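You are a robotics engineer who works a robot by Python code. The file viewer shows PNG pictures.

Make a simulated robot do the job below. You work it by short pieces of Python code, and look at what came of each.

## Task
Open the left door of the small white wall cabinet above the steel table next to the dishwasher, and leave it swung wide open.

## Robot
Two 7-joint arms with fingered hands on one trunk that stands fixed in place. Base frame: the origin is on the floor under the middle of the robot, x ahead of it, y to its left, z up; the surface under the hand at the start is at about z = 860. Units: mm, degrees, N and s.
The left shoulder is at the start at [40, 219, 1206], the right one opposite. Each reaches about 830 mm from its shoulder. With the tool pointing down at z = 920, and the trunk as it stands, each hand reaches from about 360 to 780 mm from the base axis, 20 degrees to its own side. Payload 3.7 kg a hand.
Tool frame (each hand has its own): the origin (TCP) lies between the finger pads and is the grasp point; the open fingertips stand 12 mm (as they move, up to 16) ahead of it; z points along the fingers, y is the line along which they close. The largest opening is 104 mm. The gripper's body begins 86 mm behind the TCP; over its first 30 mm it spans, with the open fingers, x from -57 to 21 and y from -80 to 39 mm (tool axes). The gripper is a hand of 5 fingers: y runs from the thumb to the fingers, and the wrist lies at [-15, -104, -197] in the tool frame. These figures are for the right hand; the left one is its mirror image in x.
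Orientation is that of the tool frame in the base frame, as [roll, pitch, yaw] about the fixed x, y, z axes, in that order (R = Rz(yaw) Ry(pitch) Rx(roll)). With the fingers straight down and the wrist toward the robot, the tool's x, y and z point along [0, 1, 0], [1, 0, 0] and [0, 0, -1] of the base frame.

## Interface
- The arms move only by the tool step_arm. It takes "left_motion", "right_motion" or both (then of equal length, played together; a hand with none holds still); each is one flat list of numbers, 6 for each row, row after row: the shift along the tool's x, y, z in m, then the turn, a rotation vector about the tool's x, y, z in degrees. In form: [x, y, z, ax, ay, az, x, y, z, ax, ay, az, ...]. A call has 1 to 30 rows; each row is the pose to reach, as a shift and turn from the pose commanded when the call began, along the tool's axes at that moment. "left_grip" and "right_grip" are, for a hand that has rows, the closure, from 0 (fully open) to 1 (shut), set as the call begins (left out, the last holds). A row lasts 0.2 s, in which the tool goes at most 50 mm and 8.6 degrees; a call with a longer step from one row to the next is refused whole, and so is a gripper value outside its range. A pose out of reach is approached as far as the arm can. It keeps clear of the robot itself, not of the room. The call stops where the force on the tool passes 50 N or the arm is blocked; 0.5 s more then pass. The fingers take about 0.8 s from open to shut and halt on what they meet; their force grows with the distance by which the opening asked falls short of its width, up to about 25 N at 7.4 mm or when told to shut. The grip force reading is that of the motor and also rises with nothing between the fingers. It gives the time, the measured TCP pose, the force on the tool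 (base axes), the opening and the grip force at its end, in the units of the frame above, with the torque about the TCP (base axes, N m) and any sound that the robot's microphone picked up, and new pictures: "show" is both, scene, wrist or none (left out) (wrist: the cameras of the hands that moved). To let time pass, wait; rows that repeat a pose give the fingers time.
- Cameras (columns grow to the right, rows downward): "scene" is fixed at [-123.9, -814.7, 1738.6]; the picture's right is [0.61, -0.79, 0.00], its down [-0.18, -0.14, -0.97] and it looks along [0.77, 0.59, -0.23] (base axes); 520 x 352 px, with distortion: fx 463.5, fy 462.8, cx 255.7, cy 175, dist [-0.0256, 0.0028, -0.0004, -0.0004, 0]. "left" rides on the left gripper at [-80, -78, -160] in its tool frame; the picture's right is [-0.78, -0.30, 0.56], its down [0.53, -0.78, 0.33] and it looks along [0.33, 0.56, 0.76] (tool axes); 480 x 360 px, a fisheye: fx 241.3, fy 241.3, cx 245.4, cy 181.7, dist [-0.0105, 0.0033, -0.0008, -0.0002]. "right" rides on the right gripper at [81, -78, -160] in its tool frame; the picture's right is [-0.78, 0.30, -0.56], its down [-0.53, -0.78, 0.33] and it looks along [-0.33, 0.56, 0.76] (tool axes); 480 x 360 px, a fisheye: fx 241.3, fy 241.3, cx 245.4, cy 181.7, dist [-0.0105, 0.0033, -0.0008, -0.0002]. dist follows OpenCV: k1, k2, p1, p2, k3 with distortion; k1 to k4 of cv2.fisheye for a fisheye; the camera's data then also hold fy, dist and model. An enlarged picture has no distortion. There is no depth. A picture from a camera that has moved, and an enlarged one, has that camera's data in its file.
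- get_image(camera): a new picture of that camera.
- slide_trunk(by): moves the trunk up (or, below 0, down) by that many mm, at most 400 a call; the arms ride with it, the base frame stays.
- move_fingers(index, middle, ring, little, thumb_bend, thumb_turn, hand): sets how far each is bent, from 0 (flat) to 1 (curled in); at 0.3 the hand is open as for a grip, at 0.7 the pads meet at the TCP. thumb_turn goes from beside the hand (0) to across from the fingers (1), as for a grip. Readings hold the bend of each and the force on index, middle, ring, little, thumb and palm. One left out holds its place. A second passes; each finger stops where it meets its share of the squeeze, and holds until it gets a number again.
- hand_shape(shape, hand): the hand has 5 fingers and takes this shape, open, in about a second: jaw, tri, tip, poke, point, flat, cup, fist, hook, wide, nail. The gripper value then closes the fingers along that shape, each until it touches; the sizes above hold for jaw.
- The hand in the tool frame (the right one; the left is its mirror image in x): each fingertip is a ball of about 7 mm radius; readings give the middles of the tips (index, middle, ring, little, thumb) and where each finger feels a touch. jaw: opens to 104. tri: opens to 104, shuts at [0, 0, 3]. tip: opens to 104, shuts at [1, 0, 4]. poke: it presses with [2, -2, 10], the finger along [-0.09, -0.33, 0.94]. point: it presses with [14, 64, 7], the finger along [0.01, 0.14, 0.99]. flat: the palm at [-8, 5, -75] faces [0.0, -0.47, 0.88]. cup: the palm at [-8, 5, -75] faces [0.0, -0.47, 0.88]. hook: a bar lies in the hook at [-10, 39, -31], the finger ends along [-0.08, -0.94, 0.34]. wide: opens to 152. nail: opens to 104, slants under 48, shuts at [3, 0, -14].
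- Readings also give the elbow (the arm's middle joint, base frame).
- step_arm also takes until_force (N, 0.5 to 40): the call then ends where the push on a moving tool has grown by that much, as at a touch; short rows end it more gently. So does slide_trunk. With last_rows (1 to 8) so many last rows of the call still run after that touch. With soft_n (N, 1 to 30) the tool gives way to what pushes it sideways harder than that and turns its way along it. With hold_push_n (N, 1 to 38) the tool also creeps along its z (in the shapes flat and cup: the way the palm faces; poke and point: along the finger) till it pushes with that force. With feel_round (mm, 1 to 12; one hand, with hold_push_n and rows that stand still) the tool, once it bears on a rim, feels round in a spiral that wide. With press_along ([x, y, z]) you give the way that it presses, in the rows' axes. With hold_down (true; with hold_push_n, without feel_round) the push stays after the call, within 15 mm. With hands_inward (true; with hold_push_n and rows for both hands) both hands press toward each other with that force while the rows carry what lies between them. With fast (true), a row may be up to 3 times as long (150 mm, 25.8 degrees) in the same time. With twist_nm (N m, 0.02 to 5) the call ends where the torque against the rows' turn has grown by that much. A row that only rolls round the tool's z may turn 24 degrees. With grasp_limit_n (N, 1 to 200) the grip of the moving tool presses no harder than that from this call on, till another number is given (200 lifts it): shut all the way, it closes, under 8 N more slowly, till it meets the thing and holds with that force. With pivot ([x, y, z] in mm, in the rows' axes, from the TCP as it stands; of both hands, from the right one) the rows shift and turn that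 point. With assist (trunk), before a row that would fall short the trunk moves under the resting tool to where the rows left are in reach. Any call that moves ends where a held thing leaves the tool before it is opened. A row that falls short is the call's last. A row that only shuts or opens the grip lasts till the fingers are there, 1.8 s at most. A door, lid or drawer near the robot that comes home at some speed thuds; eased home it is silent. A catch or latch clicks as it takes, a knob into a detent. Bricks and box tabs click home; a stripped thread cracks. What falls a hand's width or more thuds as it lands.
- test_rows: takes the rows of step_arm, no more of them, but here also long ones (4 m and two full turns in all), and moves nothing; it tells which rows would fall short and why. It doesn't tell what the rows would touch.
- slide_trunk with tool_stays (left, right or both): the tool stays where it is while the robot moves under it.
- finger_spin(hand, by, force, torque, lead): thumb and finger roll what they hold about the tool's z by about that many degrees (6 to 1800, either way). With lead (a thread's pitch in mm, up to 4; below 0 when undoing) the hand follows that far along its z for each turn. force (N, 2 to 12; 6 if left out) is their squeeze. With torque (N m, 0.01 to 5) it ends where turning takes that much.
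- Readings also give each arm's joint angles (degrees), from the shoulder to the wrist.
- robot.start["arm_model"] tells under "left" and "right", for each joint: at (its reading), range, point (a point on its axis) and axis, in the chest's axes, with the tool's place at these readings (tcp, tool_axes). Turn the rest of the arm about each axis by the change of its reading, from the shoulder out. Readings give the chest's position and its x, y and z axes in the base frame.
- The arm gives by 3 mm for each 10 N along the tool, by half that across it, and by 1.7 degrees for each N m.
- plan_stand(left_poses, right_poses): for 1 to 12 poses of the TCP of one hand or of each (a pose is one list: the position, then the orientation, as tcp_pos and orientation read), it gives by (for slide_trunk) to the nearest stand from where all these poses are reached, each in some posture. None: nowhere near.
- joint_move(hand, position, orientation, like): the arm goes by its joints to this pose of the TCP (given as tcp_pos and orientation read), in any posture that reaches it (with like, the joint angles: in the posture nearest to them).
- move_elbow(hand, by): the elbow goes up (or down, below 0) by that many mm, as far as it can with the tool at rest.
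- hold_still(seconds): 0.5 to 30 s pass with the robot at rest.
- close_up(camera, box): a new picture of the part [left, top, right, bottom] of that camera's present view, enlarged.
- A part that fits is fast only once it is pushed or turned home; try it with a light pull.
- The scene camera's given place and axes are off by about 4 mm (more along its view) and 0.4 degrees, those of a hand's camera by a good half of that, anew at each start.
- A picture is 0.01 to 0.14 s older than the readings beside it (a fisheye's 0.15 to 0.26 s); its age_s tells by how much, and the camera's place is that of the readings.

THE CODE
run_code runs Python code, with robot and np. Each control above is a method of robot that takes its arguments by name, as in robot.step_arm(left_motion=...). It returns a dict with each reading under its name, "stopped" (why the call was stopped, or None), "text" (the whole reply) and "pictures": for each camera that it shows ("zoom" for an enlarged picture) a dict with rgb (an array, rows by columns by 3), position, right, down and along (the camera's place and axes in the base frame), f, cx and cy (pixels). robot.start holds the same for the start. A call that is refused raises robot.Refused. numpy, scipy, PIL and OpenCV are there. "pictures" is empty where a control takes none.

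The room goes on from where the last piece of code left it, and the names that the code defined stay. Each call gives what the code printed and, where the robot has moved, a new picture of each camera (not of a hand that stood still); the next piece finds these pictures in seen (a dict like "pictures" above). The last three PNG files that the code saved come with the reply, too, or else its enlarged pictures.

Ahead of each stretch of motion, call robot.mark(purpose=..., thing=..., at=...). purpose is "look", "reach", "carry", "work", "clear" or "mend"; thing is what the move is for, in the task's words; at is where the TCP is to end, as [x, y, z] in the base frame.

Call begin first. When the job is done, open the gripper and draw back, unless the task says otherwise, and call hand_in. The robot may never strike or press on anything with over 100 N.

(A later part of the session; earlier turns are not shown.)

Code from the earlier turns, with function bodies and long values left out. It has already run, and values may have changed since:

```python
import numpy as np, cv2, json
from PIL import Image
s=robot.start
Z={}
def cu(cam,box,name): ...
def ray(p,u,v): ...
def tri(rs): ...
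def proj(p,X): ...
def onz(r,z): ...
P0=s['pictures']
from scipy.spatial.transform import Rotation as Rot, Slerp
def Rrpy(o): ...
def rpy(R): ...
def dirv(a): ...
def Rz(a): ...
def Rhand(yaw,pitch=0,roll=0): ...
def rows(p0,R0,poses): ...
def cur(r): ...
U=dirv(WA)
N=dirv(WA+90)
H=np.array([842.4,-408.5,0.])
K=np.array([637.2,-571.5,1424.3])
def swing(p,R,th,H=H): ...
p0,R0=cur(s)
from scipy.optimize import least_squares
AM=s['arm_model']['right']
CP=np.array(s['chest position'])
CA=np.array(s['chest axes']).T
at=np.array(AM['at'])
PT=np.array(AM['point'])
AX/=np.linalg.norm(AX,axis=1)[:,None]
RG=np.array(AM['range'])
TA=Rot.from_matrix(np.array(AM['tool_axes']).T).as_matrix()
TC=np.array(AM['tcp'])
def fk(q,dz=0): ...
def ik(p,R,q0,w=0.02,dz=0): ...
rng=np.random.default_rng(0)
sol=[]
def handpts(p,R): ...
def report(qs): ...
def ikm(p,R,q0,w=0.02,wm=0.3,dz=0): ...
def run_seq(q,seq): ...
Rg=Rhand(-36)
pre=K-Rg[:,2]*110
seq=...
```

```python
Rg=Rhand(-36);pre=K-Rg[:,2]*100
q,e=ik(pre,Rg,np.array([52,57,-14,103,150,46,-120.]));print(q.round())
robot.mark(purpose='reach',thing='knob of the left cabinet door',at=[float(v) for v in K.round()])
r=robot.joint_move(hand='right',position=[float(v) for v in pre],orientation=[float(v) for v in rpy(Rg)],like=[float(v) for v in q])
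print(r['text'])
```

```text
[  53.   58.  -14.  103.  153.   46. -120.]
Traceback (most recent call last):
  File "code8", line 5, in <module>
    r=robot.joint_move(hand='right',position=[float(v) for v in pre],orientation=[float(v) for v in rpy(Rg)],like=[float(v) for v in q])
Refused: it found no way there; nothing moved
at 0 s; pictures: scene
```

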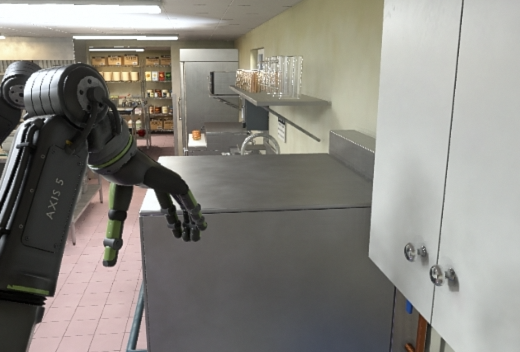

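```python
tail=[(K,Rg)]+[swing(K,Rg,t) for t in (10,20,30,40)]
tail+=[(np.array([520,-370,1424.]),Rhand(-60)),(np.array([490,-420,1424.]),Rhand(-35)),(np.array([510,-480,1424.]),Rhand(-5)),(np.array([580,-470,1424.]),Rhand(15)),(np.array([590,-350,1424.]),Rhand(15)),(np.array([645,-240,1424.]),Rhand(15))]
for q0 in ([53,58,-14,103,153,46,-120],[69,72,-42,105,154,56,-102],[62,5,32,105,7,-34,-35],[50,36,7,105,-19,-39,27]):
    q,e=ik(pre,Rg,np.array(q0,float))
    path=[fk(at+(q-at)*t)[:2] for t in np.linspace(0,1,11)[1:]]
    r=robot.test_rows(right_motion=rows(p0,R0,path+tail))
    print(q.round(),r['text'].split('\n')[0])
print(r.keys())
print(robot.plan_stand(right_poses=[list(map(float,np.r_[p,rpy(R)])) for p,R in [(pre,Rg)]+tail])['text'])
```

```text
[  53.   58.  -14.  103.  153.   47. -120.] every row is in reach
[  69.   71.  -42.  103.  153.   54. -102.] every row is in reach
[ 62.   6.  32. 103.   7. -33. -35.] every row is in reach
[ 51.  36.   7. 103. -20. -37.  27.] every row is in reach
dict_keys(['stopped', 'text', 'every row is in reach', 'right fingertips at the last pose, as now bent (base frame)', 'pictures'])
by: 0.0
at 0 s; pictures: scene
```

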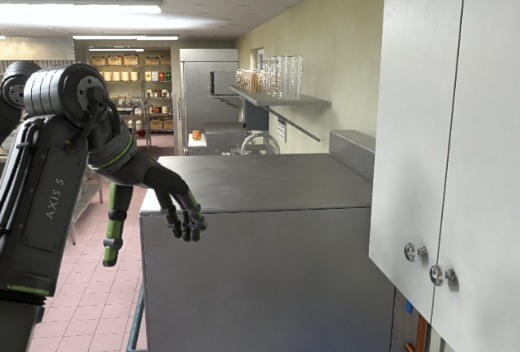

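```python
def resample(path,maxd=45,maxa=8.0,n=None):
    c=[0]
    for (pa,Ra),(pb,Rb) in zip(path[:-1],path[1:]):
        c.append(c[-1]+max(np.linalg.norm(pb-pa)/maxd,np.degrees(Rot.from_matrix(Ra.T@Rb).magnitude())/maxa,1e-6))
    c=np.array(c);n=n or int(np.ceil(c[-1]))
    sl=Slerp(c,Rot.from_matrix([R for p,R in path]));P=np.array([p for p,R in path])
    return [(np.array([np.interp(t,c,P[:,i]) for i in range(3)]),sl(min(t,c[-1])).as_matrix()) for t in np.linspace(0,c[-1],n+1)[1:]]
q,e=ik(pre,Rg,np.array([53,58,-14,103,153,46,-120.]))
dense=[fk(at+(q-at)*t)[:2] for t in np.linspace(0,1,61)]
off=p0-dense[0][0]
dense=[(p+off*(1-i/60),R) for i,(p,R) in enumerate(dense)]
path=resample(dense);path[-1]=(pre,Rg);print(len(path))
t=robot.test_rows(right_motion=rows(p0,R0,path+tail[:30-len(path)]));print(t['text'])
if 'every row is in reach' in t['text']:
    robot.mark(purpose='reach',thing='knob of the left cabinet door',at=[float(v) for v in K.round()])
    r=robot.step_arm(right_motion=rows(p0,R0,path),right_grip=0.3)
    print(r['text'])
    cmd=(pre,Rg)
```

```text
19
every row is in reach
right fingertips at the last pose, as now bent (base frame): [[647.0, -233.0, 1481.0], [652.0, -249.0, 1482.0], [652.0, -267.0, 1482.0], [638.0, -286.0, 1480.0], [647.0, -239.0, 1364.0]]
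time: 5.2
left_tcp_pos: [360.5, -46.0, 1510.3]
left_orientation: [-179.9, 0.1, 90.1]
left_ft_force: [0.4, 0.2, -0.2]
left_torque: [-0.01, -0.01, -0.03]
left_grip_width: 103.6
left_gripper_force: 0.0
left_shape: jaw
left_bend: [0.3, 0.3, 0.3, 0.3, 0.3, 0.97]
left_finger forces: [0.0, 0.0, 0.0, 0.1, 0.0, 0.0]
left_fingertips: [[-6.7, 58.0, 3.6], [11.4, 58.7, 3.8], [28.0, 60.2, 0.8], [43.3, 56.8, -18.7], [-0.2, -59.3, 2.4]]
left_joint angles: [159.2, -9.4, -97.3, 31.5, 118.0, -110.3, 44.0]
left_elbow: [150.0, 147.2, 1496.6]
right_tcp_pos: [560.1, -512.7, 1424.1]
right_orientation: [90.3, -0.1, 53.9]
right_ft_force: [-0.6, 0.4, 0.2]
right_torque: [0.0, 0.01, 0.01]
right_grip_width: 75.3
right_gripper_force: 0.1
right_shape: jaw
right_bend: [0.42, 0.42, 0.42, 0.42, 0.4, 0.99]
right_finger forces: [0.0, 0.0, 0.0, 0.0, 0.0, 0.0]
right_fingertips: [[5.7, 43.8, 4.3], [-11.3, 42.8, 4.2], [-27.3, 44.1, -0.5], [-43.1, 46.2, -15.2], [0.5, -44.5, 2.5]]
right_joint angles: [57.0, 63.1, -22.8, 103.1, 152.7, 50.0, -112.9]
right_elbow: [177.0, -499.5, 1145.9]
right joints allow a turn about the tool's z of: [330.0, -20.0]
trunk travel left (down, up): [-442.0, 29.0]
chest position: [3.5, -1.5, 1206.1]
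chest axes: [[1.0, 0.0, -0.0023], [0.0, 1.0, 0.0018], [0.0023, -0.0018, 1.0]]
at 5 s; pictures: scene, right
```

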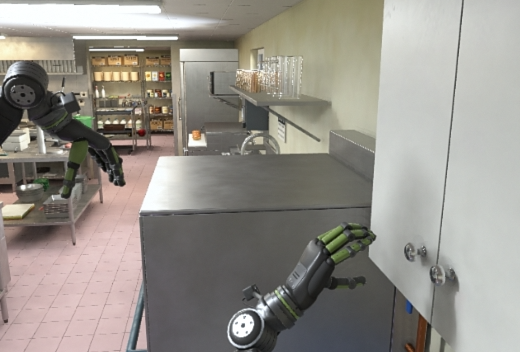

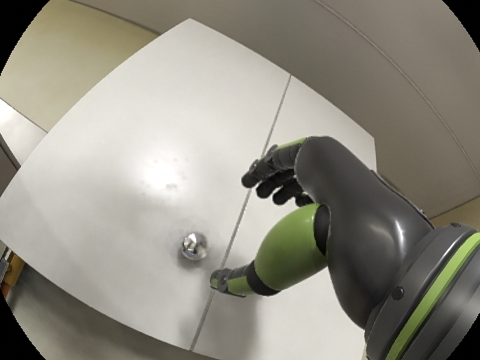

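```python
P1=dict(seen);r1=r
print({k:v for k,v in P1['right'].items() if k!='rgb'})
print(proj(P1['right'],K))
Image.fromarray(P1['right']['rgb']).resize((1440,1080),Image.LANCZOS).save('right1.png')
cu('right',[165,218,225,278],'r_knob1')
cu('scene',[300,200,470,320],'s_hand1')
```

```text
{'position': array([ 477. , -352. , 1347.6]), 'right': array([-0.9053, -0.3027,  0.298 ]), 'down': array([-0.0473, -0.6253, -0.7789]), 'along': array([ 0.4221, -0.7193,  0.5517]), 'f': 241.3, 'cx': 245.4, 'cy': 181.7, 'fy': 241.3, 'dist': array([-0.0105,  0.0033, -0.0008, -0.0002]), 'model': 'fisheye', 'age_s': 0.158}
[196.99046376 242.44819013]
r_knob1 (480, 480, 3) {'position': array([ 477. , -352. , 1347.6]), 'right': array([-0.9053, -0.3027,  0.298 ]), 'down': array([-0.0473, -0.6253, -0.7789]), 'along': array([ 0.4221, -0.7193,  0.5517]), 'f': 1663.0, 'cx': 617.1, 'cy': -253.2, 'age_s': 0.158}
s_hand1 (353, 520, 3) {'position': array([-123.9, -814.7, 1738.6]), 'right': array([ 0.6091, -0.7931,  0.    ]), 'down': array([-0.1819, -0.1397, -0.9733]), 'along': array([ 0.7719,  0.5929, -0.2294]), 'f': 1348.0, 'cx': -118.9, 'cy': -73.0, 'age_s': 0.052}
at 5 s; pictures: right1.png, r_knob1.png, s_hand1.png
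```

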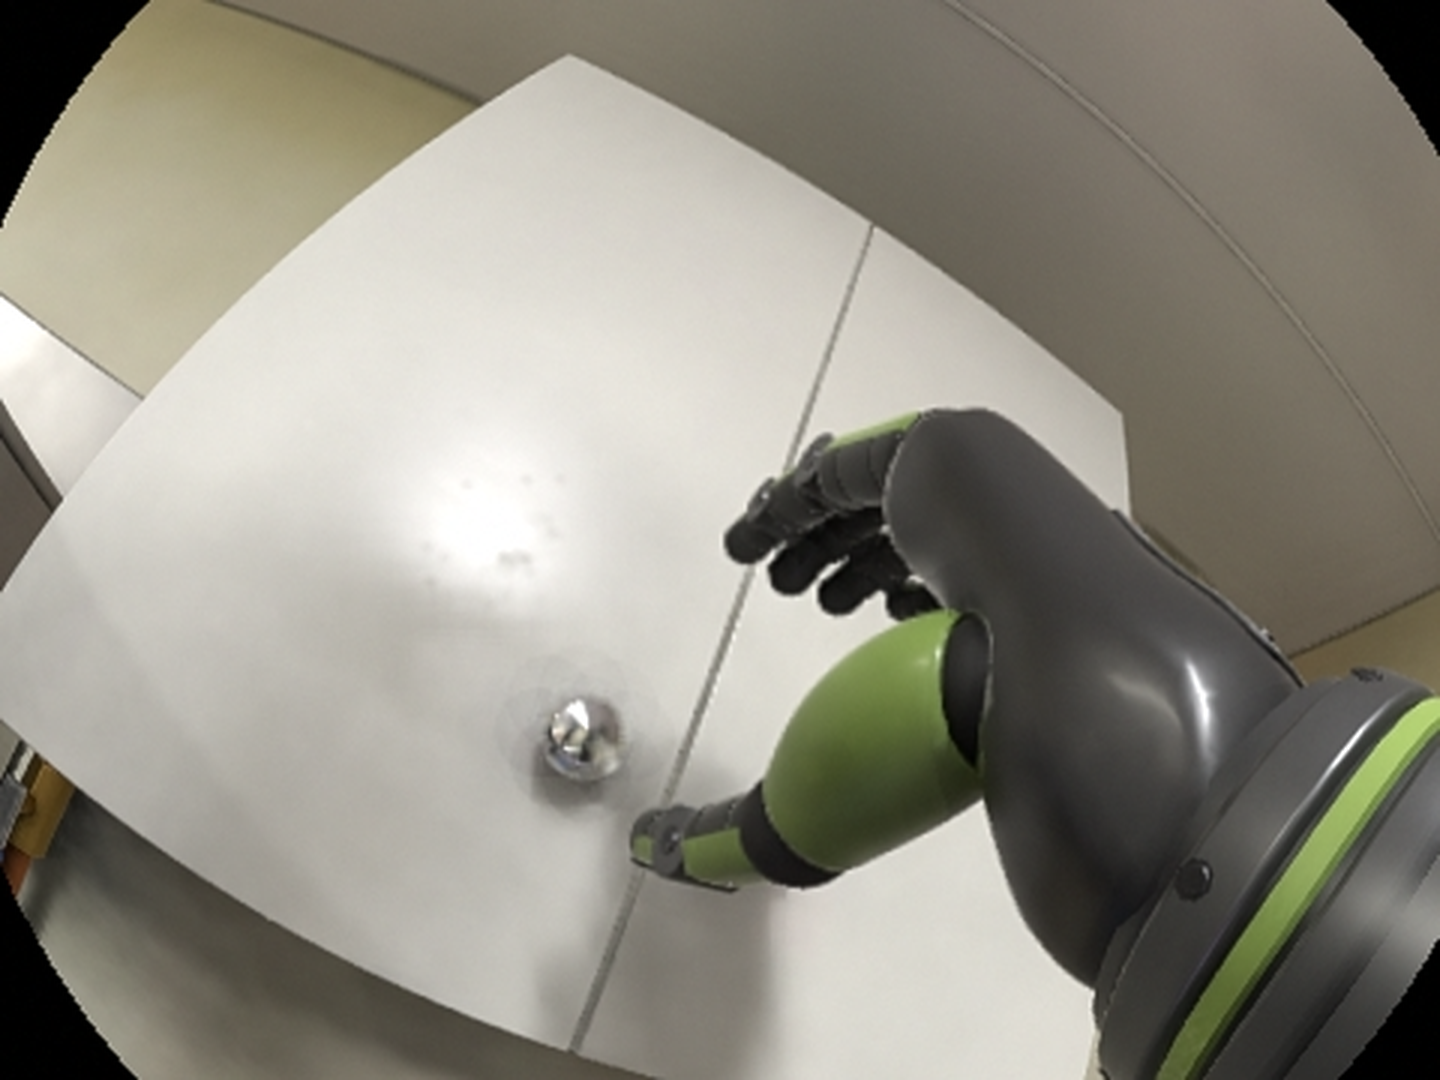

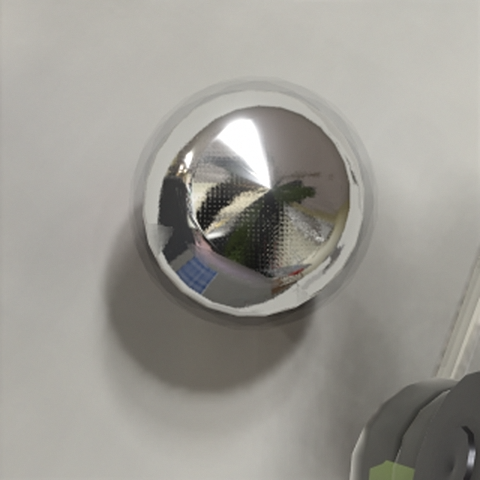

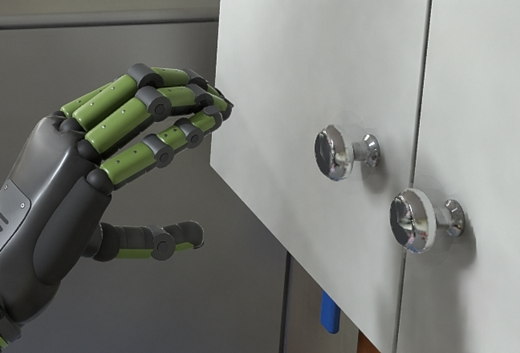

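```python
p1,R1=cur(r1)
tips=[p1+R1@np.array(t) for t in r1['right_fingertips']]
for t in tips: print(t.round(1),proj(Z['s_hand1'],t).round(1),(proj(P1['right'],t)*3+1).round())
a,b,c_=ray(Z['s_knob'],178,119.5),ray(Z['r_knob'],189.5,214.5),ray(Z['r_knob1'],253.5,203)
print('rim',tri([a,b,c_]),tri([a,c_]),tri([b,c_]))
a,b,c_=ray(Z['s_knob'],157,120),ray(Z['r_knob'],180,213),ray(Z['r_knob1'],272,189)
print('apex',tri([a,b,c_]),tri([a,c_]),tri([b,c_]))
print('split bottom',tri([ray(Z['s_corner'],314,278),ray(P1['right'],573/3-.33,1050/3-.33)]))
def onplane(r,X,n):
    o,d=r;return (o+d*((X-o)@n)/(d@n)).round(1)
B=np.array([655.6,-587.5,1422.2])
for uv in [(570,55),(872,227),(1122,413),(573,1050),(0,595),(0,720),(145,398)]:
    print(uv,onplane(ray(P1['right'],uv[0]/3-.33,uv[1]/3-.33),B,N))
print('diam',224/1663*np.linalg.norm(K-P1['right']['position'])*0.92)
```

```text
[ 567.1 -510.8 1467.9] [193.7  92.7] [745. 551.]
[ 557.  -524.5 1466.9] [208.5 104.5] [787. 582.]
[ 543.8 -534.7 1468.2] [215.8 113.1] [835. 601.]
[ 522.6 -538.8 1470.3] [206.7 122.4] [903. 607.]
[ 562.3 -513.6 1379.6] [186.5 238.3] [662. 835.]
rim (array([ 639.9, -572.8, 1422.2]), [1.1, 1.6, 1.5]) (array([ 639.5, -572.1, 1421.4]), [0.9, 0.9]) (array([ 642.3, -575.3, 1422.1]), [0.8, 0.8])
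apex (array([ 633.5, -566.3, 1422.8]), [0.9, 1.7, 1.5]) (array([ 632.8, -565.9, 1421.9]), [0.8, 0.8]) (array([ 635.4, -568.3, 1422.8]), [1.2, 1.2])
split bottom (array([ 623.4, -619.7, 1303.7]), [2.6, 2.6])
(570, 55) [ 836.8 -409.5 1906.4]
(872, 227) [ 622.6 -619.9 1896.3]
(1122, 413) [ 409.1 -829.7 1899.7]
(573, 1050) [ 622.3 -620.2 1301.3]
(0, 595) [ 840.2 -406.1 1342.2]
(0, 720) [ 815.7 -430.2 1299.8]
(145, 398) [ 840.1 -406.2 1458.7]
diam 34.99023006326619
at 5 s; pictures: none, as the robot has not moved
```

```python
K=np.array([640.3,-573.2,1422.0])
G=K+Rg[:,2]*2.5+Rg[:,0]*2.5
path=[(p1+(G-p1)*t,R1) for t in (0.25,0.55,0.8,0.94,1.0)]
robot.mark(purpose='reach',thing='knob of the left cabinet door',at=[float(v) for v in G.round()])
r=robot.step_arm(right_motion=rows(p1,R1,path),right_grip=0.4)
def show(r):
    print('stopped',r['stopped'])
    print('\n'.join(l for l in r['text'].split('\n') if not l.startswith('left_') and not l.startswith('chest a') and not l.startswith('trunk')))
show(r);print(G);r2=r
cu('scene',[360,215,470,305],'s_hand2')
cu('right',[180,150,290,290],'r_hand2')
```

```text
stopped None
time: 7.2
right_tcp_pos: [639.6, -571.1, 1421.4]
right_orientation: [90.2, 0.0, 54.1]
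right_ft_force: [0.3, -0.2, -0.4]
right_torque: [0.01, -0.02, 0.01]
right_grip_width: 64.8
right_gripper_force: 0.1
right_shape: jaw
right_bend: [0.46, 0.46, 0.46, 0.46, 0.44, 0.99]
right_finger forces: [0.0, 0.1, 0.1, 0.0, 0.0, 0.1]
right_fingertips: [[6.3, 38.1, 4.5], [-10.7, 38.0, 3.7], [-27.2, 38.8, -0.2], [-42.5, 41.4, -11.9], [0.1, -39.6, 2.9]]
right_joint angles: [67.1, 52.1, -24.8, 75.6, 139.1, 31.3, -105.7]
right_elbow: [231.7, -463.9, 1146.6]
right joints allow a turn about the tool's z of: [330.0, -30.0]
chest position: [2.4, -3.2, 1206.9]
[ 643.79200562 -572.64692064 1422.        ]
s_hand2 (353, 520, 3) {'position': array([-123.9, -814.7, 1738.6]), 'right': array([ 0.6091, -0.7931,  0.    ]), 'down': array([-0.1819, -0.1397, -0.9733]), 'along': array([ 0.7719,  0.5929, -0.2294]), 'f': 1796.5, 'cx': -361.4, 'cy': -155.8, 'age_s': 0.046}
r_hand2 (480, 480, 3) {'position': array([ 558.3, -412.3, 1345.4]), 'right': array([-0.9062, -0.3025,  0.2957]), 'down': array([-0.0459, -0.6247, -0.7795]), 'along': array([ 0.4205, -0.7199,  0.5522]), 'f': 758.8, 'cx': 277.2, 'cy': 103.0, 'age_s': 0.153}
at 7 s; pictures: scene, right, s_hand2.png, r_hand2.png
```

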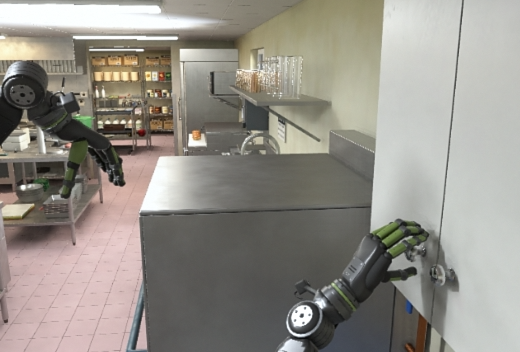

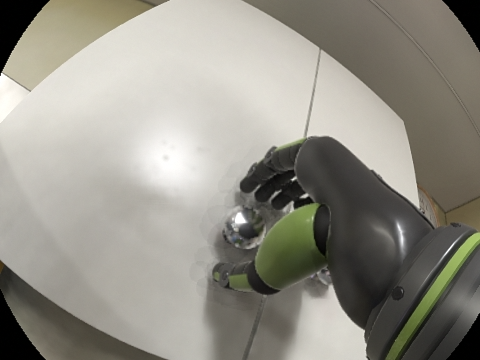

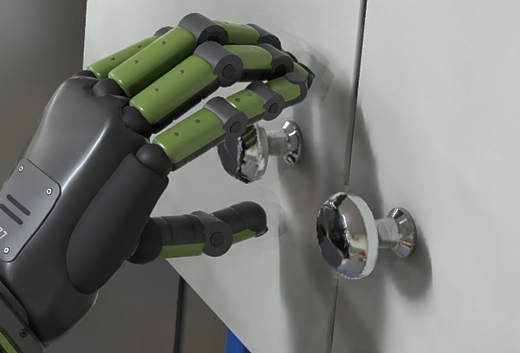

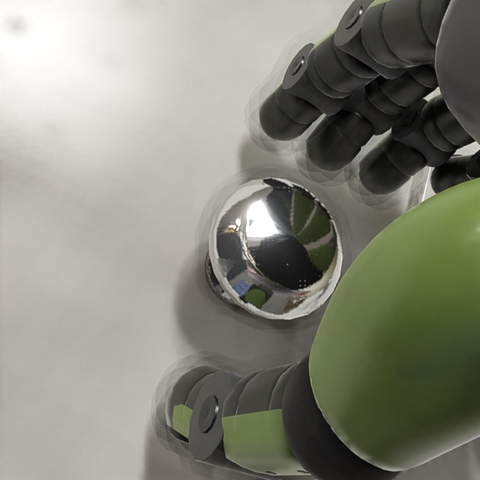

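```python
p2,R2=cur(r2)
d_=ray(Z['r_hand2'],275.5,248.5)
a,b,c_=ray(Z['s_knob'],178,119.5),ray(Z['r_knob'],189.5,214.5),ray(Z['r_knob1'],253.5,203)
for rs in ([a,d_],[a,b,c_,d_],[b,c_,d_]):
    X,e=tri(rs);print(X,e,(R2.T@(X-p2)).round(1))
for t in r2['right_fingertips']:
    t=p2+R2@np.array(t);print(proj(Z['s_hand2'],t).round(),proj(Z['r_hand2'],t).round(),'off door',((t-B)@N).round(1))
```

```text
[ 637.5 -572.6 1422.7] [0.4, 0.4] [-2.4  1.3 -0.8]
[ 638.9 -572.8 1422.5] [0.8, 1.8, 1.9, 1.3] [-1.8  1.1  0.4]
[ 639.7 -574.  1422.6] [1.4, 1.7, 1.6] [-2.3  1.2  1.8]
[251.  61.] [279. 120.] off door 19.4
[273.  74.] [327. 150.] off door 17.3
[289.  86.] [378. 173.] off door 18.4
[288.  96.] [446. 182.] off door 27.4
[243. 227.] [204. 405.] off door 20.2
at 7 s; pictures: none, as the robot has not moved
```

```python
robot.mark(purpose='reach',thing='knob of the left cabinet door',at=[642.,-573.,1422.])
r=robot.step_arm(right_motion=[0,0.001,0.003,0,0,0]*4,right_grip=1.0)
show(r);r3=r
cu('scene',[360,215,470,305],'s_hand3')
cu('right',[180,150,290,290],'r_hand3')
```

```text
stopped None
time: 8.5
right_tcp_pos: [642.1, -574.3, 1423.3]
right_orientation: [90.2, 0.0, 54.0]
right_ft_force: [-0.7, 0.4, 0.8]
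right_mean force: [0.34, -0.19, -0.13]
right_torque: [0.03, 0.01, 0.01]
right_grip_width: 31.4
right_gripper_force: 0.1
right_shape: jaw
right_bend: [0.59, 0.59, 0.59, 0.6, 0.57, 1.0]
right_finger forces: [0.0, 0.0, 0.0, 0.0, 0.0, 0.0]
right_fingertips: [[5.6, 21.9, 3.0], [-11.3, 21.2, 4.4], [-26.6, 22.1, 0.0], [-43.3, 21.1, -12.4], [-0.1, -28.2, 4.2]]
right_joint angles: [67.7, 51.8, -24.9, 74.6, 138.6, 30.7, -105.5]
right_elbow: [232.7, -460.9, 1146.5]
right joints allow a turn about the tool's z of: [330.0, -40.0]
chest position: [2.3, -3.2, 1206.9]
s_hand3 (353, 520, 3) {'position': array([-123.9, -814.7, 1738.6]), 'right': array([ 0.6091, -0.7931,  0.    ]), 'down': array([-0.1819, -0.1397, -0.9733]), 'along': array([ 0.7719,  0.5929, -0.2294]), 'f': 1796.5, 'cx': -361.4, 'cy': -155.8, 'age_s': 0.04}
r_hand3 (480, 480, 3) {'position': array([ 558.7, -413.6, 1346.7]), 'right': array([-0.9057, -0.3011,  0.2986]), 'down': array([-0.0481, -0.6268, -0.7777]), 'along': array([ 0.4212, -0.7187,  0.5531]), 'f': 758.8, 'cx': 277.2, 'cy': 103.0, 'age_s': 0.179}
at 9 s; pictures: scene, right, s_hand3.png, r_hand3.png
```

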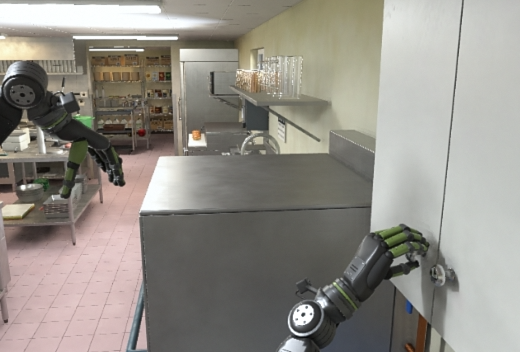

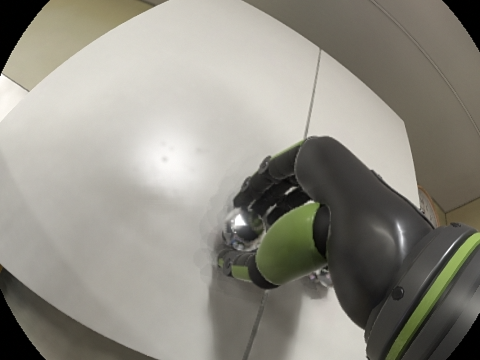

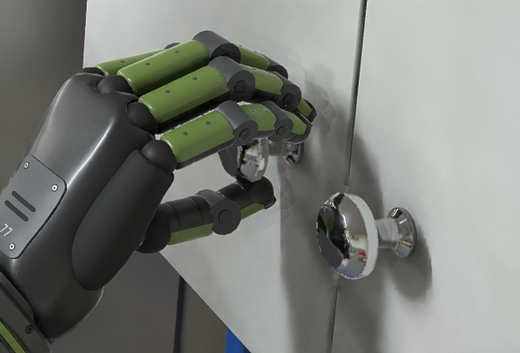

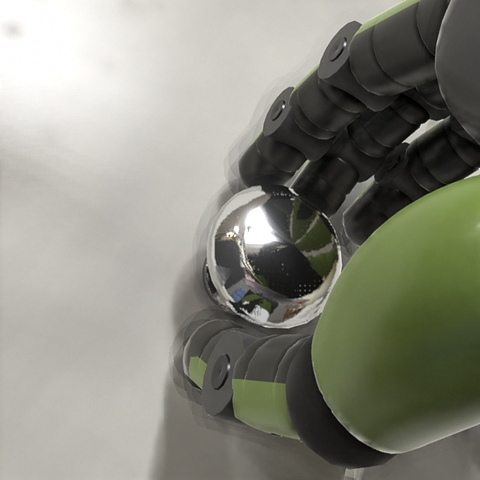

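```python
r=robot.hold_still(seconds=0.5);show(r);r3=r
cu('right',[180,150,290,290],'r_hand3')
```

```text
stopped None
time: 9.1
right_tcp_pos: [642.5, -574.4, 1423.2]
right_orientation: [90.2, 0.0, 54.0]
right_ft_force: [0.2, -0.3, 0.1]
right_mean force: [0.54, -0.05, 0.16]
right_torque: [0.02, -0.01, 0.02]
right_grip_width: 20.8
right_gripper_force: 9.0
right_shape: jaw
right_bend: [0.62, 0.66, 0.67, 0.68, 0.57, 1.0]
right_finger forces: [0.6, 0.8, 0.1, 0.0, 0.6, 0.0]
right_fingertips: [[5.6, 17.0, 4.4], [-11.2, 11.1, 5.6], [-27.4, 11.5, -0.5], [-43.0, 10.7, -11.4], [0.0, -25.9, 3.0]]
right_touch: [[3.9, 13.7, -0.6], [-8.4, 11.3, -3.2], -, -, [0.8, -19.9, -1.5]]
right_joint angles: [67.8, 51.8, -24.9, 74.6, 138.7, 30.7, -105.5]
right_elbow: [232.7, -460.9, 1146.5]
chest position: [2.5, -3.2, 1206.9]
r_hand3 (480, 480, 3) {'position': array([ 558.9, -413.6, 1346.9]), 'right': array([-0.9056, -0.301 ,  0.2987]), 'down': array([-0.0482, -0.6269, -0.7776]), 'along': array([ 0.4212, -0.7186,  0.5532]), 'f': 758.8, 'cx': 277.2, 'cy': 103.0, 'age_s': 0.154}
at 9 s; pictures: scene, right, r_hand3.png
```

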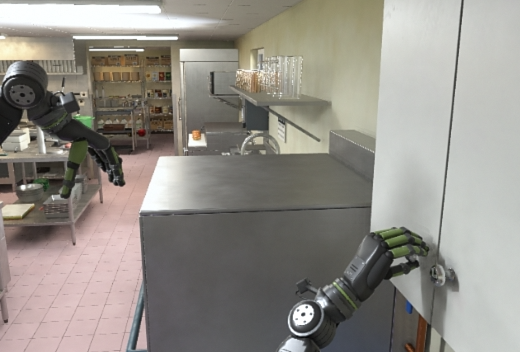

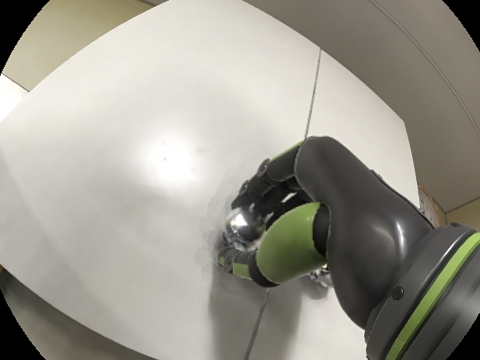

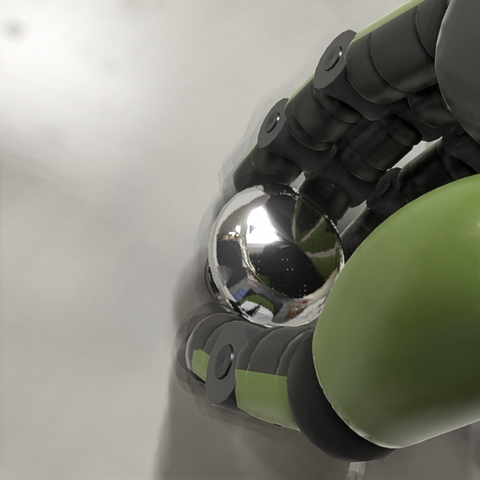

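```python
p3,R3=cur(r3)
H=np.array([841.4,-412.,0])
ths=[0.1,0.5,1.3,2.6,4.5,7,10,13.5,17,20.5,24,27.5,31,34.5,37.5,40,41.5,42]
path=[swing(p3,R3,t,H) for t in ths]
t=robot.test_rows(right_motion=rows(p3,R3,path));print(t['text'])
if 'every row is in reach' in t['text']:
    robot.mark(purpose='work',thing='left cabinet door, pulled open by its knob',at=[float(v) for v in path[-1][0].round()])
    r=robot.step_arm(right_motion=rows(p3,R3,path),soft_n=10)
    show(r);r4=r;print(path[-1][0],rpy(path[-1][1]))
```

```text
every row is in reach
right fingertips at the last pose, as now bent (base frame): [[591.0, -402.0, 1440.0], [575.0, -406.0, 1434.0], [558.0, -405.0, 1434.0], [540.0, -396.0, 1434.0], [585.0, -402.0, 1397.0]]
stopped None
time: 13.1
right_tcp_pos: [581.2, -399.6, 1420.2]
right_orientation: [90.3, -0.2, 11.4]
right_ft_force: [-2.9, -0.3, -3.7]
right_torque: [-0.1, 0.06, -0.28]
right_grip_width: 13.9
right_gripper_force: 25.2
right_shape: jaw
right_bend: [0.66, 0.7, 0.71, 0.7, 0.62, 1.0]
right_finger forces: [13.8, 8.7, 6.0, 0.1, 27.6, 0.1]
right_fingertips: [[5.0, 14.4, 3.3], [-11.2, 8.0, 2.1], [-27.4, 5.4, -1.0], [-42.9, 8.9, -11.8], [-0.2, -19.7, 3.5]]
right_touch: [[5.8, 15.4, -5.8], [-7.6, 5.7, 4.0], [-31.6, 4.0, 6.6], -, [0.5, -17.6, -4.8]]
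right_joint angles: [74.7, 23.8, -38.7, 78.5, 107.4, 84.6, -135.1]
right_elbow: [328.3, -335.8, 1140.5]
right joints allow a turn about the tool's z of: [60.0, -50.0]
chest position: [3.3, -3.1, 1205.4]
[ 584.92168374 -399.59664205 1423.2       ] [9.02000000e+01 1.27222187e-14 1.20000000e+01]
at 13 s; pictures: scene, right
```

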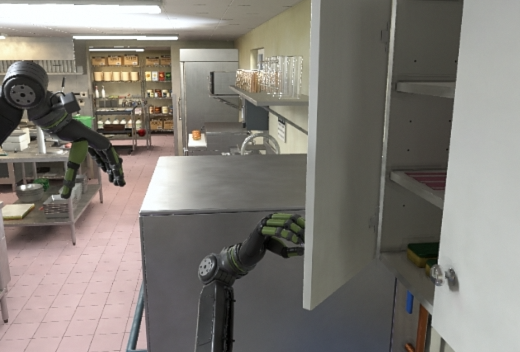

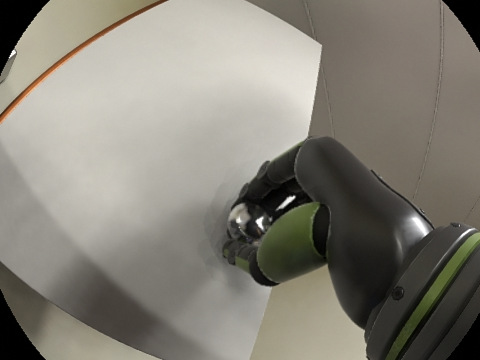

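```python
P4=dict(seen)
cu('scene',[280,200,440,320],'s_door4')
cu('right',[0,0,180,180],'r_hinge4')
Image.fromarray(P4['scene']['rgb']).resize((1560,1056),Image.LANCZOS).save('scene4.png')
```

```text
s_door4 (353, 520, 3) {'position': array([-123.9, -814.7, 1738.6]), 'right': array([ 0.6091, -0.7931,  0.    ]), 'down': array([-0.1819, -0.1397, -0.9733]), 'along': array([ 0.7719,  0.5929, -0.2294]), 'f': 1348.9, 'cx': -45.7, 'cy': -72.9, 'age_s': 0.021}
r_hinge4 (480, 480, 3) {'position': array([ 629.4, -225.9, 1346.2]), 'right': array([-0.8718,  0.3902,  0.2962]), 'down': array([-0.4564, -0.4271, -0.7806]), 'along': array([-0.1781, -0.8157,  0.5504]), 'f': 224.5, 'cx': 481.4, 'cy': 481.4, 'age_s': 0.161}
at 13 s; pictures: s_door4.png, r_hinge4.png, scene4.png
```

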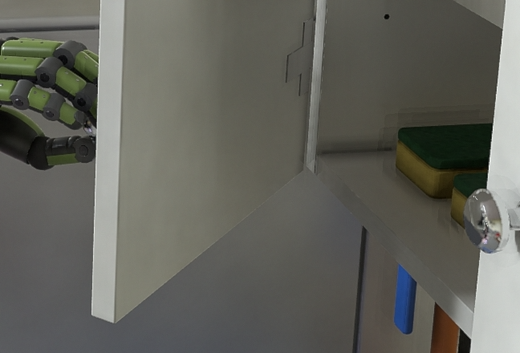

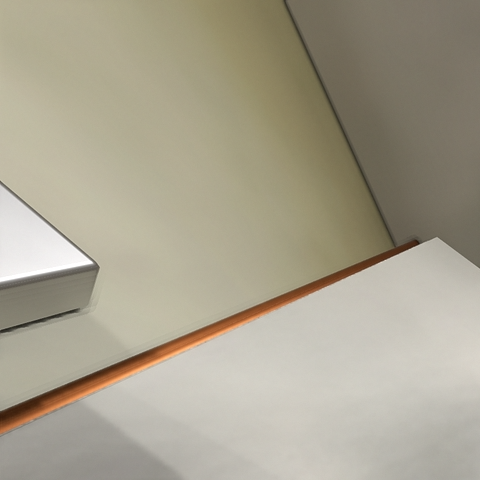

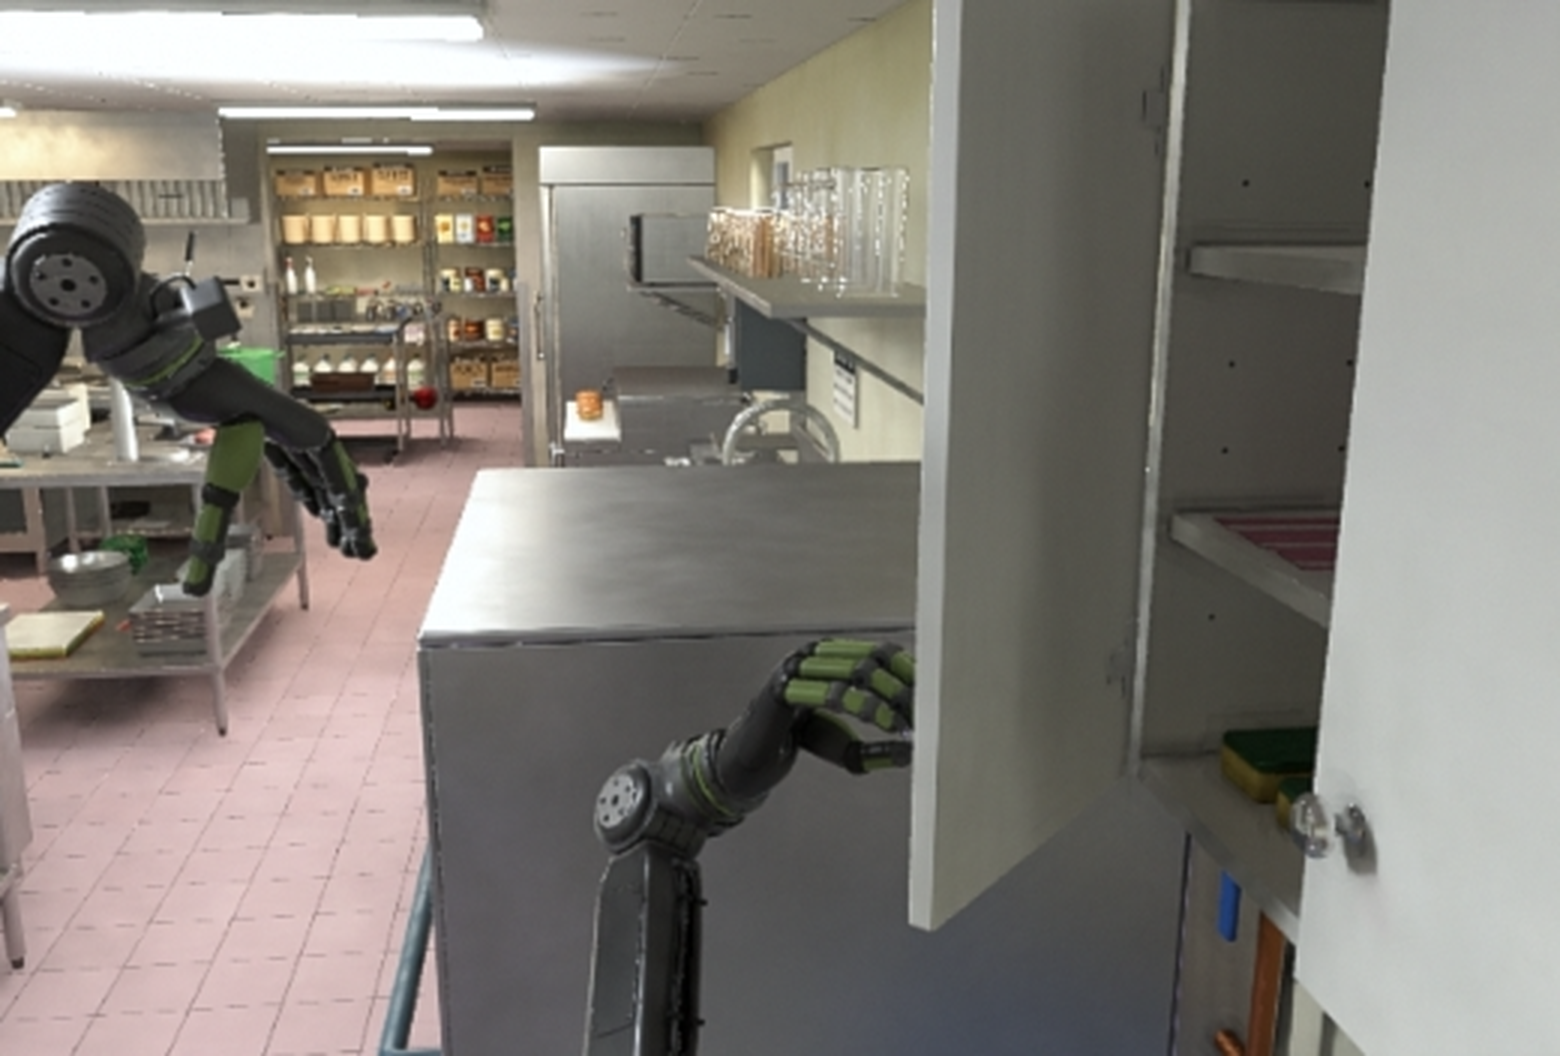

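```python
zb=1304.
co=onz(ray(Z['s_door4'],92,316),zb);ci=onz(ray(Z['s_door4'],114,323),zb);ch=onz(ray(Z['s_door4'],303,170),zb)
print(co,ci,ch,np.degrees(np.arctan2(*(ch-ci)[[1,0]])),np.linalg.norm(ch-ci),np.linalg.norm(co-ci))
p4,R4=cur(r4)
# door box: closed outer face from H0 along -U, 300 wide, 19 thick
H0=np.array([840.,-407.,0])
def door_dist(X,th):
    Y=(np.atleast_2d(X)-H)@Rz(th).T+H
    u=-(Y-H0)@U;n=(Y-H0)@N;z=Y[:,2]
    du=np.maximum(np.maximum(-u,u-303),0);dn=np.maximum(np.maximum(n,-19-n),0);dz=np.maximum(np.maximum(1303-z,z-1903),0)
    return np.sqrt(du**2+dn**2+dz**2)
print('model corners at 42',[swing(H0-303*U-k*N,np.eye(3),42,H)[0].round() for k in (0,19)])
def seg(a,b,r,n=6): return [np.r_[np.array(a)+(np.array(b)-np.array(a))*t,r] for t in np.linspace(0,1,n)]
def handmodel(y):
    S=[]
    for x,z in ((6,4),(-11,4),(-27,0),(-43,-12)):
        S+=seg((x,y,z),(x,y+16,z-35),7)+seg((x,y+16,z-35),(x,32,-88),10)
    S+=seg((0,-y,3),(0,-y-10,-40),7)+seg((0,-y-10,-40),(5,-40,-100),16)
    S+=seg((-15,10,-100),(-15,-104,-197),45)+[np.array([81,-78,-160,35.])]
    return np.array(S)
def clear(p,R,th,y):
    S=handmodel(y);X=p+S[:,:3]@R.T;d=door_dist(X,th)-S[:,3];i=d.argmin();return d[i],S[i,:3]
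from scipy.interpolate import CubicSpline
def spline_path(keys,n=80):
    k=np.array(keys,float)
    c=np.r_[0,np.cumsum(np.hypot(np.linalg.norm(np.diff(k[:,:3],axis=0),axis=1),np.diff(k[:,3])*2))]
    cs=CubicSpline(c,k,bc_type='natural')
    return [(v[:3],Rhand(v[3])) for v in cs(np.linspace(0,c[-1],n))]
keys=[list(p4)+[-78.6],[570,-380,1420,-75],[535,-375,1420,-62],[500,-400,1420,-42],[494,-442,1420,-18],[525,-473,1420,4],[572,-466,1420,15]]
dense=spline_path(keys);way=resample(dense,maxd=35,maxa=7.5)
for p,R in way: print(p.round(),round(rpy(R)[2]-90),clear(p,R,42,35))
```

```text
[ 542.2 -412.8 1304. ] [ 543.2 -428.2 1304. ] [ 839.  -425.1 1304. ] 0.600440886656248 295.8162436378367 15.432433379088318
model corners at 42 [array([ 541., -421.,    0.]), array([ 542., -440.,    0.])]
[ 563. -375. 1420.] -73 (np.float64(30.429115412556328), array([-27.,  35.,   0.]))
[ 543. -373. 1420.] -65 (np.float64(32.4788772529994), array([-11.,  35.,   4.]))
[ 526. -378. 1420.] -58 (np.float64(32.98912875388804), array([-11.,  35.,   4.]))
[ 511. -387. 1420.] -50 (np.float64(33.90534140377529), array([ 6., 35.,  4.]))
[ 501. -398. 1420.] -43 (np.float64(33.62342733902035), array([ 6., 35.,  4.]))
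[ 495. -411. 1420.] -36 (np.float64(34.37075186491199), array([ 6., 35.,  4.]))
[ 492. -423. 1420.] -28 (np.float64(35.623706762302206), array([ 6., 35.,  4.]))
[ 493. -437. 1420.] -21 (np.float64(35.90413765867561), array([ 6., 35.,  4.]))
[ 497. -449. 1420.] -14 (np.float64(32.927794736777756), array([ 6., 35.,  4.]))
[ 505. -461. 1420.] -6 (np.float64(29.14837725106993), array([ 6., 35.,  4.]))
[ 518. -471. 1420.] 1 (np.float64(25.22200344274517), array([ 6., 35.,  4.]))
[ 539. -473. 1420.] 8 (np.float64(20.391734750729455), array([ 6., 35.,  4.]))
[ 572. -466. 1420.] 15 (np.float64(14.02153172651741), array([ 6., 35.,  4.]))
at 13 s; pictures: none, as the robot has not moved
```

```python
def plan_x(rs):
    A=[];b=[]
    for o,d in rs:
        n=np.array([-d[1],d[0]]);n/=np.linalg.norm(n);A.append(n);b.append(n@o[:2])
    return np.linalg.lstsq(np.array(A),np.array(b),rcond=None)[0].round(1)
for uv in [(322,44),(312,130),(272,292),(250,357)]:
    print(uv,plan_x([ray(Z['s_door4'],92,316),ray(P4['right'],*uv)]))
print('hinge edge',plan_x([ray(Z['s_corner'],149,96),ray(Z['r_hinge4'],437,237)]),plan_x([ray(Z['s_corner'],149,96),ray(Z['r_hinge4'],0,436)]))
for t in r4['right_fingertips']:
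    print(proj(Z['s_door4'],p4+R4@np.array(t)).round())
# dishwasher side top edge
zt=1411
for uv in [(430,650),(700,640),(1100,622)]:
    X=onz(ray(P0['scene'],uv[0]/3-.33,uv[1]/3-.33),zt);print('dw',X,((X-H0)@U).round(1),((X-H0)@N).round(1))
for uv in [(3,175),(237,270)]:
    X=onz(ray(Z['r_corner'],*uv),zt);print('dw r',X,((X-H0)@U).round(1),((X-H0)@N).round(1))
for uv in [(890,3),(705,470)]:
    X=onz(ray(P0['left'],uv[0]/3-.33,uv[1]/3-.33),zt);print('dw l',X,((X-H0)@U).round(1),((X-H0)@N).round(1))
```

```text
(322, 44) [ 529.  -420.7]
(312, 130) [ 522.3 -424.8]
(272, 292) [ 528.2 -421.2]
(250, 357) [ 530.3 -419.9]
hinge edge [ 839.7 -409.1] [ 838.6 -409.6]
[119.  97.]
[108. 115.]
[ 95. 127.]
[ 70. 127.]
[115. 150.]
dw [ 504.7  -14.  1411. ] 36.3 515.3
dw [ 646.1 -157.8 1411. ] 36.4 313.6
dw [ 874.8 -380.4 1411. ] 43.5 -5.4
dw r [ 740.  -220.5 1411. ] 59.4 203.1
dw r [ 953.2 -429.9 1411. ] 64.7 -95.7
dw l [ 816.6 -296.2 1411. ] 61.0 95.4
dw l [ 522.4  -10.1 1411. ] 51.7 505.7
at 13 s; pictures: none, as the robot has not moved
```

```python
def push_pose(th,yaw,gap=0,rad=268):
    Pc=swing(H0-rad*U-(17+7+gap)*N,np.eye(3),th,H)[0]
    R=Rhand(yaw);p=Pc-R@np.array([6,0,4.]);p[2]=1420
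    return p,R
print(push_pose(42,15,12)[0],push_pose(90,20)[0])
keys=[list(p4)+[-78.6],[572,-381,1420,-76],[535,-373,1420,-62],[495,-398,1420,-42],[487,-440,1420,-18],[520,-470,1420,4],list(push_pose(42,15,12)[0])+[15]]
dense=spline_path(keys);way=resample(dense,maxd=30,maxa=7.5)
way=[dense[3]]+way
push=[push_pose(t,15+(t-42)/48*5) for t in (42,48,56,64,72,80,86,92)]
for p,R in way: print(p.round(),round(rpy(R)[2]-90),clear(p,R,42.5,38)[0].round())
print(robot.test_rows(right_motion=rows(p4,R4,way+push+[(np.array([530,-300,1400.]),Rhand(15))]))['text'])
```

```text
[ 575.2198358  -461.83405595 1420.        ] [ 639.73165676 -243.27693827 1420.        ]
[ 577. -388. 1420.] -77 15.0
[ 567. -376. 1420.] -74 27.0
[ 548. -371. 1420.] -67 32.0
[ 530. -374. 1420.] -60 32.0
[ 513. -381. 1420.] -53 35.0
[ 500. -392. 1420.] -46 36.0
[ 491. -404. 1420.] -39 39.0
[ 486. -417. 1420.] -31 41.0
[ 485. -429. 1420.] -24 43.0
[ 488. -441. 1420.] -17 41.0
[ 494. -453. 1420.] -10 37.0
[ 504. -463. 1420.] -3 32.0
[ 521. -470. 1420.] 4 25.0
[ 548. -469. 1420.] 11 19.0
[ 575. -462. 1420.] 15 12.0
every row is in reach
right fingertips at the last pose, as now bent (base frame): [[534.0, -294.0, 1416.0], [537.0, -310.0, 1410.0], [539.0, -326.0, 1408.0], [532.0, -344.0, 1411.0], [535.0, -299.0, 1383.0]]
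at 13 s; pictures: scene
```

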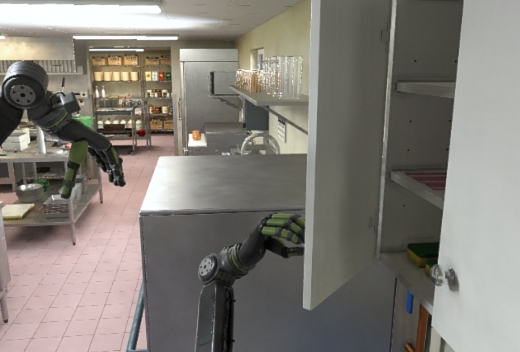

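```python
robot.mark(purpose='clear',thing='knob of the left cabinet door',at=[float(v) for v in p4.round()])
r=robot.step_arm(right_motion=[0,0,0,0,0,0],right_grip=0.42)
show(r);r5=r
if r['right_grip_width']>50 and r['stopped'] is None:
    p5,R5=cur(r)
    robot.mark(purpose='reach',thing='inner face of the left cabinet door',at=[float(v) for v in way[-1][0].round()])
    r=robot.step_arm(right_motion=rows(p5,R5,way))
    show(r);r6=r
```

```text
stopped None
time: 14.9
right_tcp_pos: [581.3, -398.2, 1421.8]
right_orientation: [90.5, -0.2, 11.6]
right_ft_force: [0.0, 0.0, -0.3]
right_mean force: [0.25, -0.36, -2.12]
right_torque: [0.0, 0.01, -0.01]
right_grip_width: 60.1
right_gripper_force: 0.2
right_shape: jaw
right_bend: [0.47, 0.47, 0.47, 0.47, 0.47, 1.0]
right_finger forces: [0.0, 0.1, 0.0, 0.0, 0.0, 0.1]
right_fingertips: [[6.2, 37.4, 4.3], [-11.0, 36.9, 3.8], [-28.6, 37.6, -0.6], [-41.7, 39.1, -12.1], [-0.1, -38.0, 3.1]]
right_joint angles: [74.7, 23.8, -38.5, 78.5, 107.4, 84.6, -135.1]
right_elbow: [328.3, -335.8, 1140.5]
right joints allow a turn about the tool's z of: [60.0, -50.0]
chest position: [3.1, -1.4, 1206.6]
stopped None
time: 18.6
right_tcp_pos: [578.8, -462.7, 1421.1]
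right_orientation: [90.6, 0.4, 105.4]
right_ft_force: [0.0, -0.1, 0.7]
right_torque: [0.04, -0.02, -0.01]
right_grip_width: 60.1
right_gripper_force: 0.1
right_shape: jaw
right_bend: [0.47, 0.47, 0.47, 0.47, 0.47, 1.0]
right_finger forces: [0.1, 0.0, 0.0, 0.0, 0.0, 0.0]
right_fingertips: [[6.2, 37.4, 4.3], [-11.0, 36.9, 3.8], [-28.6, 37.6, -0.6], [-41.8, 39.9, -12.3], [-0.1, -38.0, 3.1]]
right_joint angles: [73.3, 77.5, -47.4, 84.3, 43.0, 14.8, 45.8]
right_elbow: [121.7, -525.0, 1199.0]
right joints allow a turn about the tool's z of: [0.0, -290.0]
chest position: [2.8, -3.2, 1206.9]
at 19 s; pictures: scene, right
```

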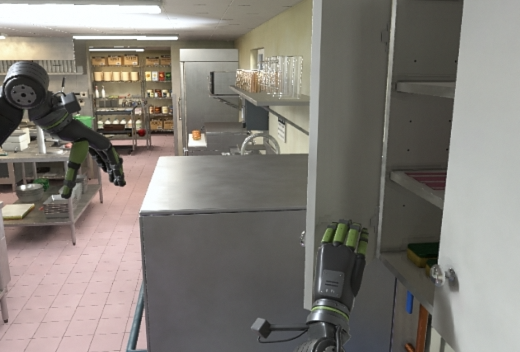

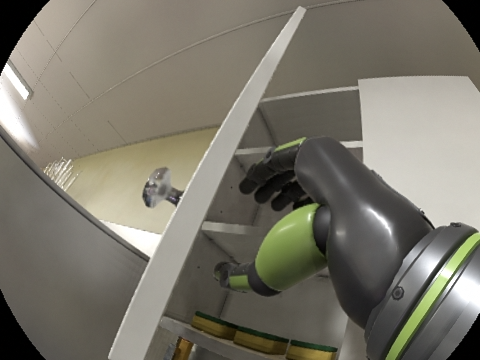

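```python
p6,R6=cur(r6)
ths=[40.5,41.7,43,44.6,46.8,49.6,53,56.8,60.8,64.8,68.6,72.2,75.4,78.2,80.6,82.6,84.2,85.3,86]
push=[push_pose(t,15.4+(t-40)/50*5) for t in ths]
t=robot.test_rows(right_motion=rows(p6,R6,push+[push_pose(93,21),(np.array([530,-300,1400.]),Rhand(15))]));print(t['text'])
if 'every row is in reach' in t['text']:
    robot.mark(purpose='work',thing='left cabinet door, pushed wide open',at=[float(v) for v in push_pose(90,20)[0].round()])
    r=robot.step_arm(right_motion=rows(p6,R6,push))
    show(r);r7=r;print(push[-1][0])
```

```text
every row is in reach
right fingertips at the last pose, as now bent (base frame): [[532.0, -293.0, 1437.0], [537.0, -309.0, 1437.0], [537.0, -327.0, 1438.0], [529.0, -343.0, 1440.0], [533.0, -299.0, 1362.0]]
stopped None
time: 22.8
right_tcp_pos: [627.8, -258.9, 1420.7]
right_orientation: [89.8, -0.2, 110.0]
right_ft_force: [0.2, 0.2, 0.1]
right_torque: [-0.01, -0.04, 0.03]
right_grip_width: 60.1
right_gripper_force: 0.0
right_shape: jaw
right_bend: [0.47, 0.47, 0.47, 0.47, 0.47, 1.0]
right_finger forces: [0.1, 0.1, 0.1, 0.0, 0.0, 0.0]
right_fingertips: [[6.2, 37.4, 4.3], [-11.0, 36.9, 3.8], [-28.6, 37.6, -0.6], [-41.8, 39.9, -12.3], [-0.1, -38.0, 3.1]]
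right_joint angles: [58.1, 34.4, -11.9, 96.8, 42.8, -17.5, 8.0]
right_elbow: [271.9, -394.5, 1086.0]
right joints allow a turn about the tool's z of: [70.0, -10.0]
chest position: [1.9, -2.4, 1207.4]
[ 627.96049724 -257.65362864 1420.        ]
at 23 s; pictures: scene, right
```

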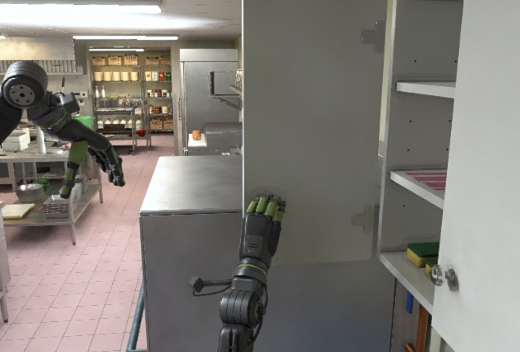

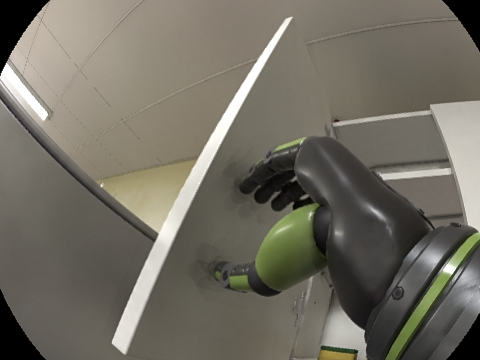

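```python
P7=dict(seen);p7,R7=cur(r7)
cu('scene',[225,190,400,300],'s_door7')
cu('right',[90,200,220,360],'r_door7')
cu('left',[220,0,380,120],'l_door7')
```

```text
s_door7 (353, 520, 3) {'position': array([-123.9, -814.7, 1738.6]), 'right': array([ 0.6091, -0.7931,  0.    ]), 'down': array([-0.1819, -0.1397, -0.9733]), 'along': array([ 0.7719,  0.5929, -0.2294]), 'f': 1371.5, 'cx': 90.8, 'cy': -31.9, 'age_s': 0.035}
r_door7 (480, 480, 3) {'position': array([ 449.5, -234.5, 1343.2]), 'right': array([-0.2609, -0.9203,  0.2916]), 'down': array([ 0.4982, -0.387 , -0.7759]), 'along': array([ 0.8269, -0.0572,  0.5594]), 'f': 449.5, 'cx': 487.7, 'cy': -34.5, 'age_s': 0.175}
l_door7 (480, 480, 3) {'position': array([ 282. , -125.8, 1670.3]), 'right': array([-0.2969, -0.7764, -0.5559]), 'down': array([-0.7778,  0.5344, -0.3311]), 'along': array([ 0.5541,  0.3341, -0.7625]), 'f': 502.7, 'cx': 66.5, 'cy': 584.9, 'age_s': 0.157}
at 23 s; pictures: s_door7.png, r_door7.png, l_door7.png
```

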